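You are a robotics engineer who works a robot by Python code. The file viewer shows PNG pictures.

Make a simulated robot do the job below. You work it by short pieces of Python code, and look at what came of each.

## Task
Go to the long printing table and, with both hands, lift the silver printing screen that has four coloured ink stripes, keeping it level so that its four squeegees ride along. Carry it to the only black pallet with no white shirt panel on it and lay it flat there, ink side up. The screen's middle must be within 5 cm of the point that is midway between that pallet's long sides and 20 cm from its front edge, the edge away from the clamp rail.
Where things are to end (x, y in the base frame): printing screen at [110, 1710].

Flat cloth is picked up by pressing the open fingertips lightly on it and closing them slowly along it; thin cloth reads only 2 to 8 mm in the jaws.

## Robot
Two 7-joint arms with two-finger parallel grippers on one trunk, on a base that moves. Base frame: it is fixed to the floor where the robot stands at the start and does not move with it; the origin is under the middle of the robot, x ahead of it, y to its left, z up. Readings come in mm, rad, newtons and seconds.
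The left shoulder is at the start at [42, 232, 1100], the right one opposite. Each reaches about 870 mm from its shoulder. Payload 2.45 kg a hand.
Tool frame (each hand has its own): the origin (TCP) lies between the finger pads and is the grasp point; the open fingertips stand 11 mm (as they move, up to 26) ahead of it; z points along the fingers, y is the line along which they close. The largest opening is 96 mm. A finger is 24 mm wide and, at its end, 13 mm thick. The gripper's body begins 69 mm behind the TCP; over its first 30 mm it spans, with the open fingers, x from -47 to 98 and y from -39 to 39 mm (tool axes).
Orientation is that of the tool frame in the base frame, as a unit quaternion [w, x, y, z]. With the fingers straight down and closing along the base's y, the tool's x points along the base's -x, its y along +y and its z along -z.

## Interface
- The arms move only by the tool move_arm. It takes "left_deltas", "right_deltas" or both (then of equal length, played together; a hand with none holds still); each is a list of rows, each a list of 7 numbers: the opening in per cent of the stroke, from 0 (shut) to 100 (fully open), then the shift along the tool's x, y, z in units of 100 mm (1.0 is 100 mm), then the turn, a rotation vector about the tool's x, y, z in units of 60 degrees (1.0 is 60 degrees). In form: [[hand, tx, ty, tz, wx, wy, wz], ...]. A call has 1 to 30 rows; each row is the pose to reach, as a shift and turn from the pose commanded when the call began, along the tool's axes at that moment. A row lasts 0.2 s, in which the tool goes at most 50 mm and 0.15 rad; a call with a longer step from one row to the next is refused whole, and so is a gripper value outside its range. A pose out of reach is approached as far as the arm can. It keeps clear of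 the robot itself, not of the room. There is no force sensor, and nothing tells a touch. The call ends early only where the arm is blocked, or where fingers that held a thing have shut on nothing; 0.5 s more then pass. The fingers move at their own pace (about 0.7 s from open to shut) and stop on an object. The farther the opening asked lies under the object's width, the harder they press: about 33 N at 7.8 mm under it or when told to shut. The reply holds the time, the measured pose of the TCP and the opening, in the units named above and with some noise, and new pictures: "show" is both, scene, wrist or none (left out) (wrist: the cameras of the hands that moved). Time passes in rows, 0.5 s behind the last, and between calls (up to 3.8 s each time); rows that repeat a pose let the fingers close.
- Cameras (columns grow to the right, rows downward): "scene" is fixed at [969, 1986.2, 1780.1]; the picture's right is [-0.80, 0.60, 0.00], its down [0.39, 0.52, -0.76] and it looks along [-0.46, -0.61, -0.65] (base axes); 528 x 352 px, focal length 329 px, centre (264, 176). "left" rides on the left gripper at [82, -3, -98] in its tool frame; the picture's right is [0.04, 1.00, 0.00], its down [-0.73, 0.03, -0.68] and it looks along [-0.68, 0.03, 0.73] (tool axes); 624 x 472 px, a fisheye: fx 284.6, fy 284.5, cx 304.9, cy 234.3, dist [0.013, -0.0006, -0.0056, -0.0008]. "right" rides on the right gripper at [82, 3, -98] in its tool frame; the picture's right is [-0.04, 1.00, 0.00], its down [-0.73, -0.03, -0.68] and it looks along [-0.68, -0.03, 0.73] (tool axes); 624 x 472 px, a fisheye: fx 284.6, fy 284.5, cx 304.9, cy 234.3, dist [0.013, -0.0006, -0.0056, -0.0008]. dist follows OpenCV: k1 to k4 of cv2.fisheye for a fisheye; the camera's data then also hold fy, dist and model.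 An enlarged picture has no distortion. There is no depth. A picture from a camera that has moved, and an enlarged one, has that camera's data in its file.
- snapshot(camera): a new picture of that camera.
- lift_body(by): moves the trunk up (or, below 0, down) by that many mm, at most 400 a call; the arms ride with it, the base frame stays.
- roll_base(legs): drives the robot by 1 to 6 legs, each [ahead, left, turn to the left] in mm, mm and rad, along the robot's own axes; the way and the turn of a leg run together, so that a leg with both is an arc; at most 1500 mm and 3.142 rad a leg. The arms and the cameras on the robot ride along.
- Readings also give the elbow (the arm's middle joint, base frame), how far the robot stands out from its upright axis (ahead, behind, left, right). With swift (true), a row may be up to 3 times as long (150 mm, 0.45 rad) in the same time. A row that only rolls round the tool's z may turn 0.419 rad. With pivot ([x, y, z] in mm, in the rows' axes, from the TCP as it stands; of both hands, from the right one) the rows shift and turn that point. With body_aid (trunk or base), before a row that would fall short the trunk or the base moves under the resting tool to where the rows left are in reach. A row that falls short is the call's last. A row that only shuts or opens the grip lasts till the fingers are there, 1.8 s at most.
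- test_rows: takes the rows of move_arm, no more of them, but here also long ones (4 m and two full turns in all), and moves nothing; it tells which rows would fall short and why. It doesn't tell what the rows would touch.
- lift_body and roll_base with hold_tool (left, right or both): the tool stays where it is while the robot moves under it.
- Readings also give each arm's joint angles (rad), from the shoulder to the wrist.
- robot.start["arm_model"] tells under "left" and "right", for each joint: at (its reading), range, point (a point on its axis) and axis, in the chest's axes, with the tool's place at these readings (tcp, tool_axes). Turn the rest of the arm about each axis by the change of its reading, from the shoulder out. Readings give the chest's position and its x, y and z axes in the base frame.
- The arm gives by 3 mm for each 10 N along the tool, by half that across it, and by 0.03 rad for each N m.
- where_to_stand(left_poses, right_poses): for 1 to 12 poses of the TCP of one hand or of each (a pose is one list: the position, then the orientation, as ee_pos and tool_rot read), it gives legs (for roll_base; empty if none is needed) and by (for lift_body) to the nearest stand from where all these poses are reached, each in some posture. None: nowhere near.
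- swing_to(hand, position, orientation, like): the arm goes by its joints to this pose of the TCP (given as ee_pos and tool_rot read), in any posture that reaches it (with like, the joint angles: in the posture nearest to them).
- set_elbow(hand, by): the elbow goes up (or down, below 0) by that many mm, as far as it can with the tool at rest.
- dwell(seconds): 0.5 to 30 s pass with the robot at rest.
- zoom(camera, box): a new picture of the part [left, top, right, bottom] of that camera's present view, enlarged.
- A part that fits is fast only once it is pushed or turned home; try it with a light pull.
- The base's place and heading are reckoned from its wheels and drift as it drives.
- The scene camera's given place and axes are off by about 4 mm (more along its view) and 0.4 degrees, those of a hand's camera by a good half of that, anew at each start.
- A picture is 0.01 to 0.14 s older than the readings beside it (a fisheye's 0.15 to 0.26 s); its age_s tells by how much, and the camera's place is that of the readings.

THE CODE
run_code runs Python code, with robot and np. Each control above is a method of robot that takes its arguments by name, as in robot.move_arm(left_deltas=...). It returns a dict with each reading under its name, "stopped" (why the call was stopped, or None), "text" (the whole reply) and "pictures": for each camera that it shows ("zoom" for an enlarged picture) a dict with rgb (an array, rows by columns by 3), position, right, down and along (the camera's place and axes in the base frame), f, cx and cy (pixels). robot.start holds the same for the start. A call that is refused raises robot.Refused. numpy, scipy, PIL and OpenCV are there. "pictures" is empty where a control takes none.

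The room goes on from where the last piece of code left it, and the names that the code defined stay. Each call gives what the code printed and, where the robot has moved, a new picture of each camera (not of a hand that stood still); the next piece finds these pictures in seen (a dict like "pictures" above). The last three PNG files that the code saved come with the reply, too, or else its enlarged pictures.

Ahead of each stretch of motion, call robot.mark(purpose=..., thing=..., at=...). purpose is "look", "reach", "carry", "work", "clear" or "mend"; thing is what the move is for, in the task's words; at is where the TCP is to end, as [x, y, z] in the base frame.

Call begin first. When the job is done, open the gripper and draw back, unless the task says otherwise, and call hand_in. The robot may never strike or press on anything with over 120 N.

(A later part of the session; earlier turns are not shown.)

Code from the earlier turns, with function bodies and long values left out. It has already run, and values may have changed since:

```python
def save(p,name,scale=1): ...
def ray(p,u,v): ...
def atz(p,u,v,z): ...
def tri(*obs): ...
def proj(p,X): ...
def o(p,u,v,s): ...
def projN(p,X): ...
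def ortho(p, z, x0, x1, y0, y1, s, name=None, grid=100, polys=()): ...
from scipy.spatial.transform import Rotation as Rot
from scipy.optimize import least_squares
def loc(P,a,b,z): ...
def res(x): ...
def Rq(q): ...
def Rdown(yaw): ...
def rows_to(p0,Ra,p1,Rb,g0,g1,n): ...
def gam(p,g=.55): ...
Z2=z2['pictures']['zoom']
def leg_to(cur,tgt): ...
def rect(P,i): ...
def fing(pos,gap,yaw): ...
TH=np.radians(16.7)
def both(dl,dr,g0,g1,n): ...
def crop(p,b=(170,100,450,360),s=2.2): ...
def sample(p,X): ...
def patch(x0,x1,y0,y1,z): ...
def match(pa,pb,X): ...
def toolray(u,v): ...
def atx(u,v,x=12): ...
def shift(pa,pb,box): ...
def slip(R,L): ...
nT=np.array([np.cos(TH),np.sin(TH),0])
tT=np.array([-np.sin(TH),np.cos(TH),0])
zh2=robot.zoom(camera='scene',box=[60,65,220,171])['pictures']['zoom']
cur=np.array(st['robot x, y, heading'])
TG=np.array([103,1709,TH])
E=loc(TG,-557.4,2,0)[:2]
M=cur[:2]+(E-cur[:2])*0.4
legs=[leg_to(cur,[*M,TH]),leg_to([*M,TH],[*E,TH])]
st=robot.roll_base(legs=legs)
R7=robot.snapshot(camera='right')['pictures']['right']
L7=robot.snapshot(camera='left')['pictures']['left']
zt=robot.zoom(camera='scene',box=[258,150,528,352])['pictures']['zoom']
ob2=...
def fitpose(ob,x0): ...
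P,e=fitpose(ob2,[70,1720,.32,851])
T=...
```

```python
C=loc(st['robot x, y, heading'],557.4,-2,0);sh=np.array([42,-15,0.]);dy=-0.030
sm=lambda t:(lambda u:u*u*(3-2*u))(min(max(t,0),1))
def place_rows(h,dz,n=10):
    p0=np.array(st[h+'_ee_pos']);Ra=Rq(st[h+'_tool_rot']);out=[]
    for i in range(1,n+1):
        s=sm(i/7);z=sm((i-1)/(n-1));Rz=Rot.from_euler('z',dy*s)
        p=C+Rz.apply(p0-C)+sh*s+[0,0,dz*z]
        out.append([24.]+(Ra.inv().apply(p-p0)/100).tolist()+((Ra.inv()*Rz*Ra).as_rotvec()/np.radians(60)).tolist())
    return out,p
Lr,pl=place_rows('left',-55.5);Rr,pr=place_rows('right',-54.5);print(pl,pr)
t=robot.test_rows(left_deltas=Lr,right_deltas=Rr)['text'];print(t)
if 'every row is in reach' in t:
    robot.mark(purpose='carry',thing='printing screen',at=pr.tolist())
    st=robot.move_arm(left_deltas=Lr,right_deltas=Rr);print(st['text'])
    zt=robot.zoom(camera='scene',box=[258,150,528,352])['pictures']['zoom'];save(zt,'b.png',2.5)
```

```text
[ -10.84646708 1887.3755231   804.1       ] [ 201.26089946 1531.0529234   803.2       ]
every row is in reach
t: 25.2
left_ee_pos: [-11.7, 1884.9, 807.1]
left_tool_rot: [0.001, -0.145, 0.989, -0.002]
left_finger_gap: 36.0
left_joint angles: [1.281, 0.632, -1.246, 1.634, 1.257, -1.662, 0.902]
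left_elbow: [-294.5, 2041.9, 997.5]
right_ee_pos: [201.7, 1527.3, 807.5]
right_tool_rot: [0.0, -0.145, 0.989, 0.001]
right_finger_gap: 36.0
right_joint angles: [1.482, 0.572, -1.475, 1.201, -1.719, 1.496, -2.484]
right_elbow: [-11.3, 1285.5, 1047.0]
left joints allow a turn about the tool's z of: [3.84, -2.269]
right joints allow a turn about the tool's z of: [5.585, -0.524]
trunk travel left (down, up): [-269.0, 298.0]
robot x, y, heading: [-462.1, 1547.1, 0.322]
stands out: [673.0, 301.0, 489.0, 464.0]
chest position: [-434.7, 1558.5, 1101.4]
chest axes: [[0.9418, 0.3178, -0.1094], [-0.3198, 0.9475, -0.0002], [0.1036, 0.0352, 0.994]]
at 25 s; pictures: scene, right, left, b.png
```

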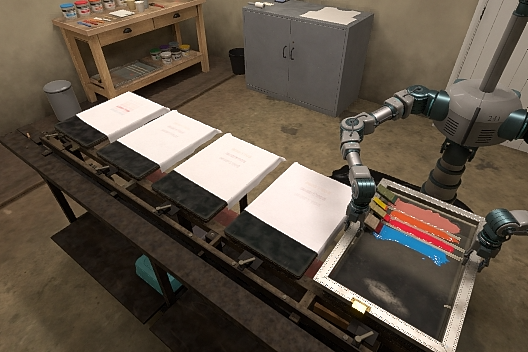

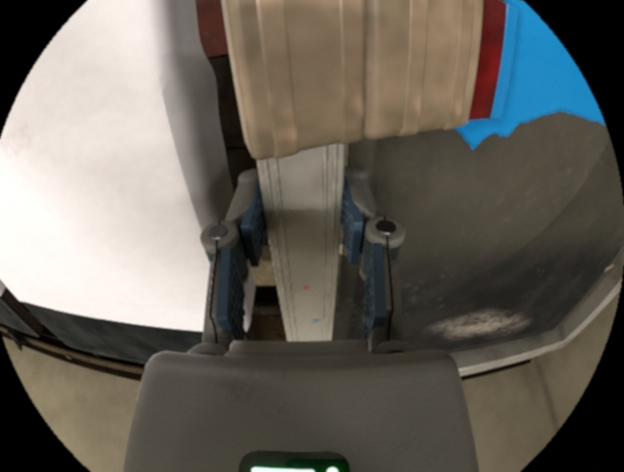

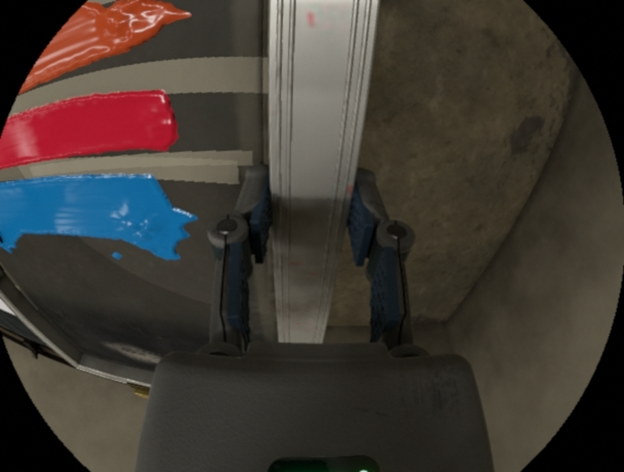

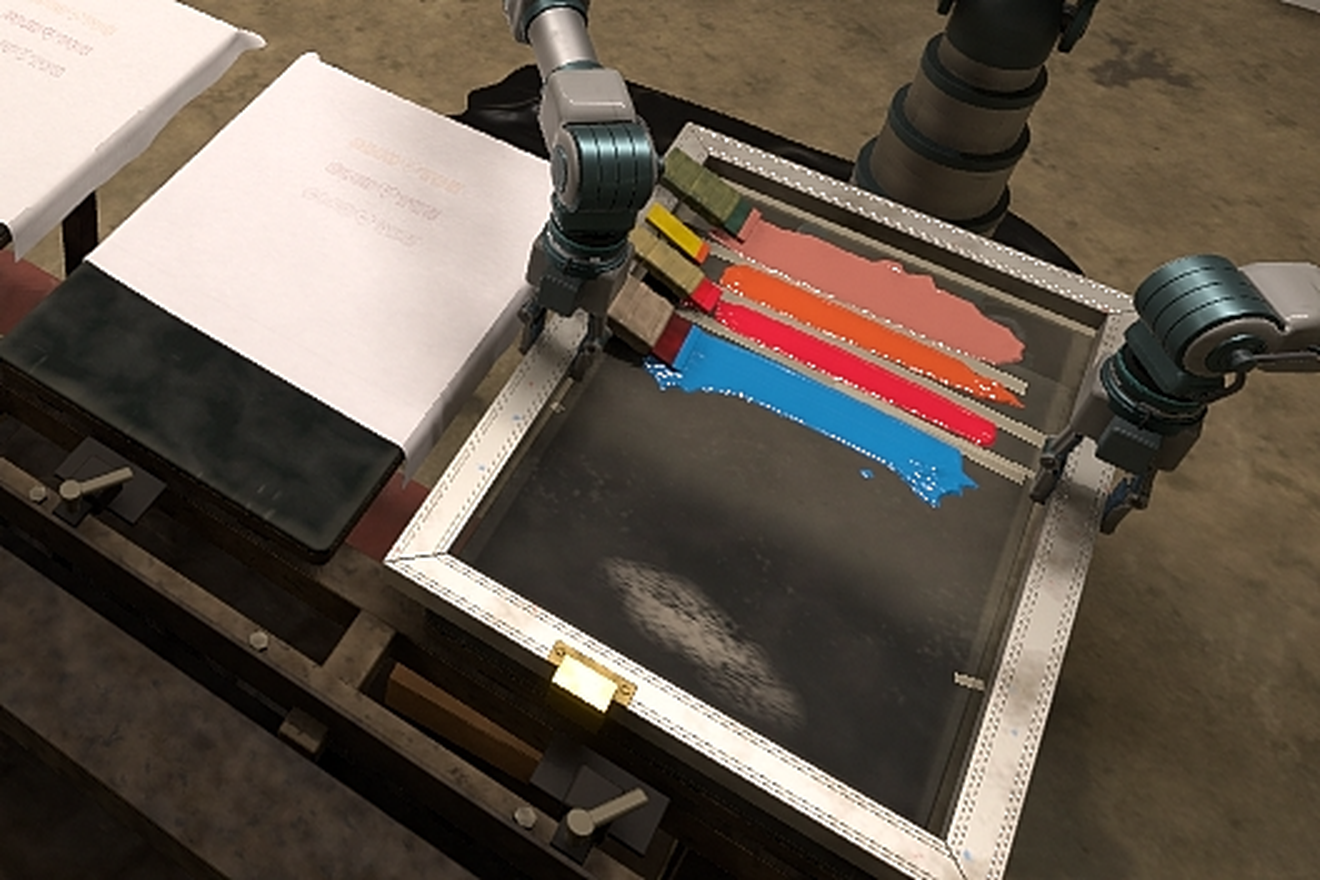

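```python
ob3=[(o(zt,384,562,2.5),1,-1,0),(o(zt,448,553,2.5),1,-1,1),(o(zt,949,842,2.5),1,1,1),(o(zt,1108,314,2.5),-1,1,1),(o(zt,690,123,2.5),-1,-1,0),(o(zt,710,155,2.5),-1,-1,1)]
P,e=fitpose(ob3,[100,1710,.29,800]);print(P.round(2),np.degrees(P[2]),e,'off',(P[:2]-T[:2]).round(1))
if np.linalg.norm(P[:2]-T[:2])<20:
    back=-60*nT
    robot.mark(purpose='clear',thing='printing screen',at=(np.array(st['right_ee_pos'])+back+[0,0,140]).tolist())
    def clear_rows(h):
        Ra=Rq(st[h+'_tool_rot']);out=[[60.,0,0,0,0,0,0]]
        for i in range(1,9):
            d=np.array([0,0,140*sm(i/8)])+back*sm((i-4)/4)
            out.append([60.]+(Ra.inv().apply(d)/100).tolist()+[0,0,0])
        return out
    st=robot.move_arm(left_deltas=clear_rows('left'),right_deltas=clear_rows('right'));print(st['text'])
    zt=robot.zoom(camera='scene',box=[258,172,528,352])['pictures']['zoom'];save(zt,'b.png',2.5)
    ze=robot.zoom(camera='scene',box=[50,70,230,190])['pictures']['zoom'];save(ze,'c.png',2.5)
```

```text
[9.9780e+01 1.7116e+03 3.0000e-01 8.0650e+02] 17.00011194145852 0.5756881838907475 off [1.7 2.2]
t: 27.9
left_ee_pos: [-68.8, 1865.9, 945.1]
left_tool_rot: [0.0, -0.146, 0.989, 0.001]
left_finger_gap: 57.5
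left_joint angles: [1.618, 0.752, -1.337, 1.906, 1.59, -1.768, 1.117]
left_elbow: [-309.1, 2071.1, 1090.7]
right_ee_pos: [142.9, 1511.7, 943.2]
right_tool_rot: [0.0, -0.145, 0.989, 0.005]
right_finger_gap: 57.7
right_joint angles: [1.66, 0.726, -1.388, 1.546, -1.588, 1.73, -2.29]
right_elbow: [-20.3, 1237.3, 1103.6]
left joints allow a turn about the tool's z of: [4.014, -1.92]
right joints allow a turn about the tool's z of: [5.236, -0.698]
trunk travel left (down, up): [-269.0, 298.0]
robot x, y, heading: [-462.1, 1547.1, 0.323]
stands out: [613.0, 302.0, 517.0, 512.0]
chest position: [-435.8, 1557.2, 1100.1]
chest axes: [[0.9418, 0.3178, -0.1099], [-0.3197, 0.9475, 0.0001], [0.1042, 0.035, 0.9939]]
at 28 s; pictures: scene, right, left, b.png, c.png
```

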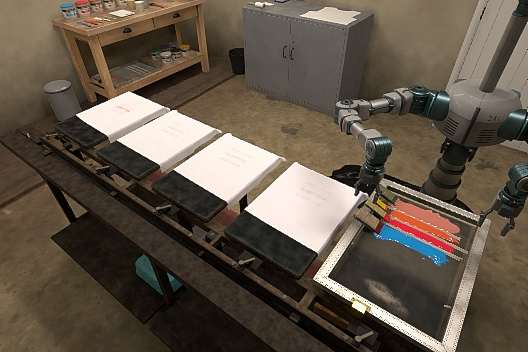

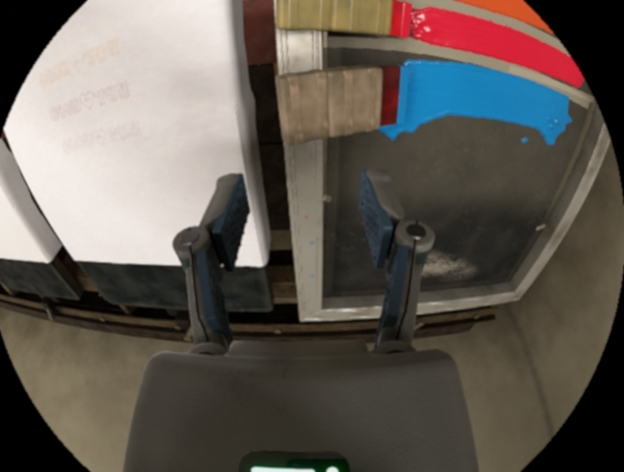

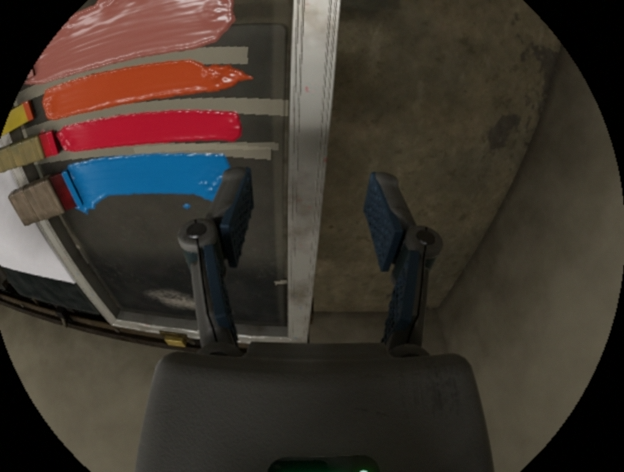

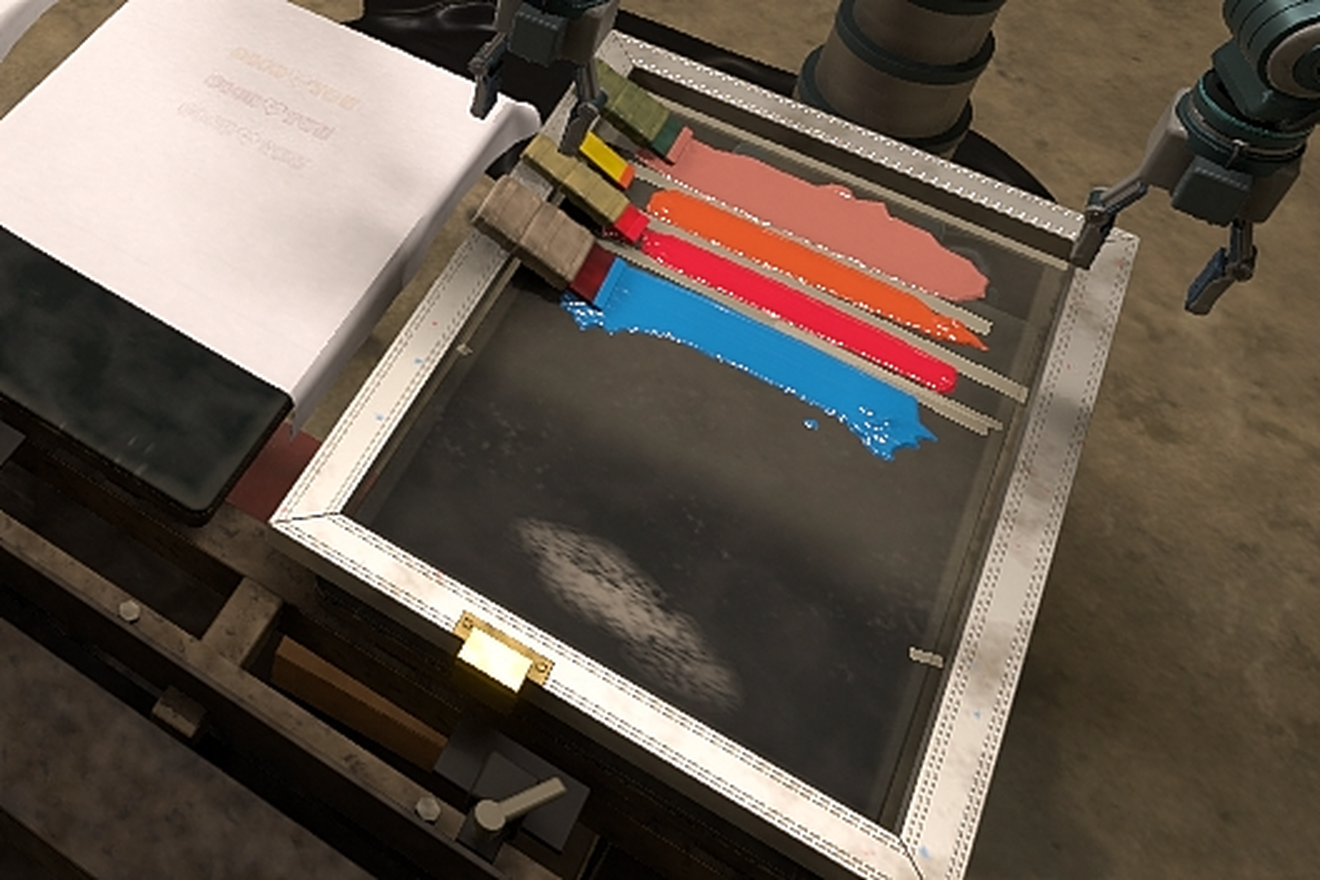

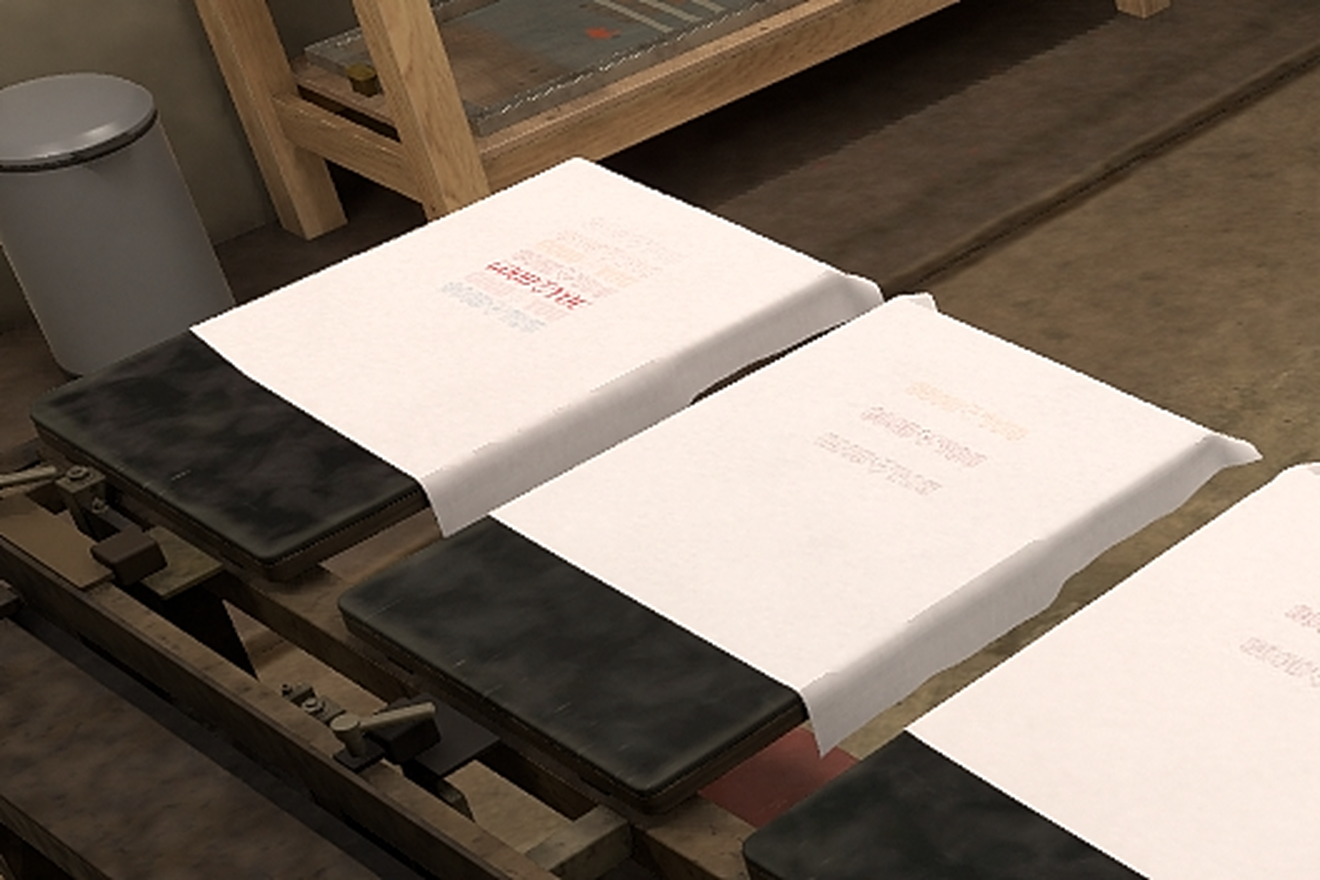

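```python
ob4=[(o(zt,269,523,2.5),1,-1,0),(o(zt,341,512,2.5),1,-1,1),(o(zt,901,837,2.5),1,1,1),(o(zt,1139,237,2.5),-1,1,0),(o(zt,613,30,2.5),-1,-1,0),(o(zt,635,66,2.5),-1,-1,1)]
P,e=fitpose(ob4,[100,1710,.29,800]);print(P.round(1),np.degrees(P[2]),e,'off pallet point',(P[:2]-T[:2]).round(1),'off given',(P[:2]-[110,1710]).round(1))
```

```text
[9.9200e+01 1.7108e+03 3.0000e-01 8.0530e+02] 16.97134902957757 0.9225937744140822 off pallet point [1.  1.4] off given [-10.8   0.8]
at 28 s; pictures: none, as the robot has not moved
```

Request:
hand_in()

```text
Handed in.
```

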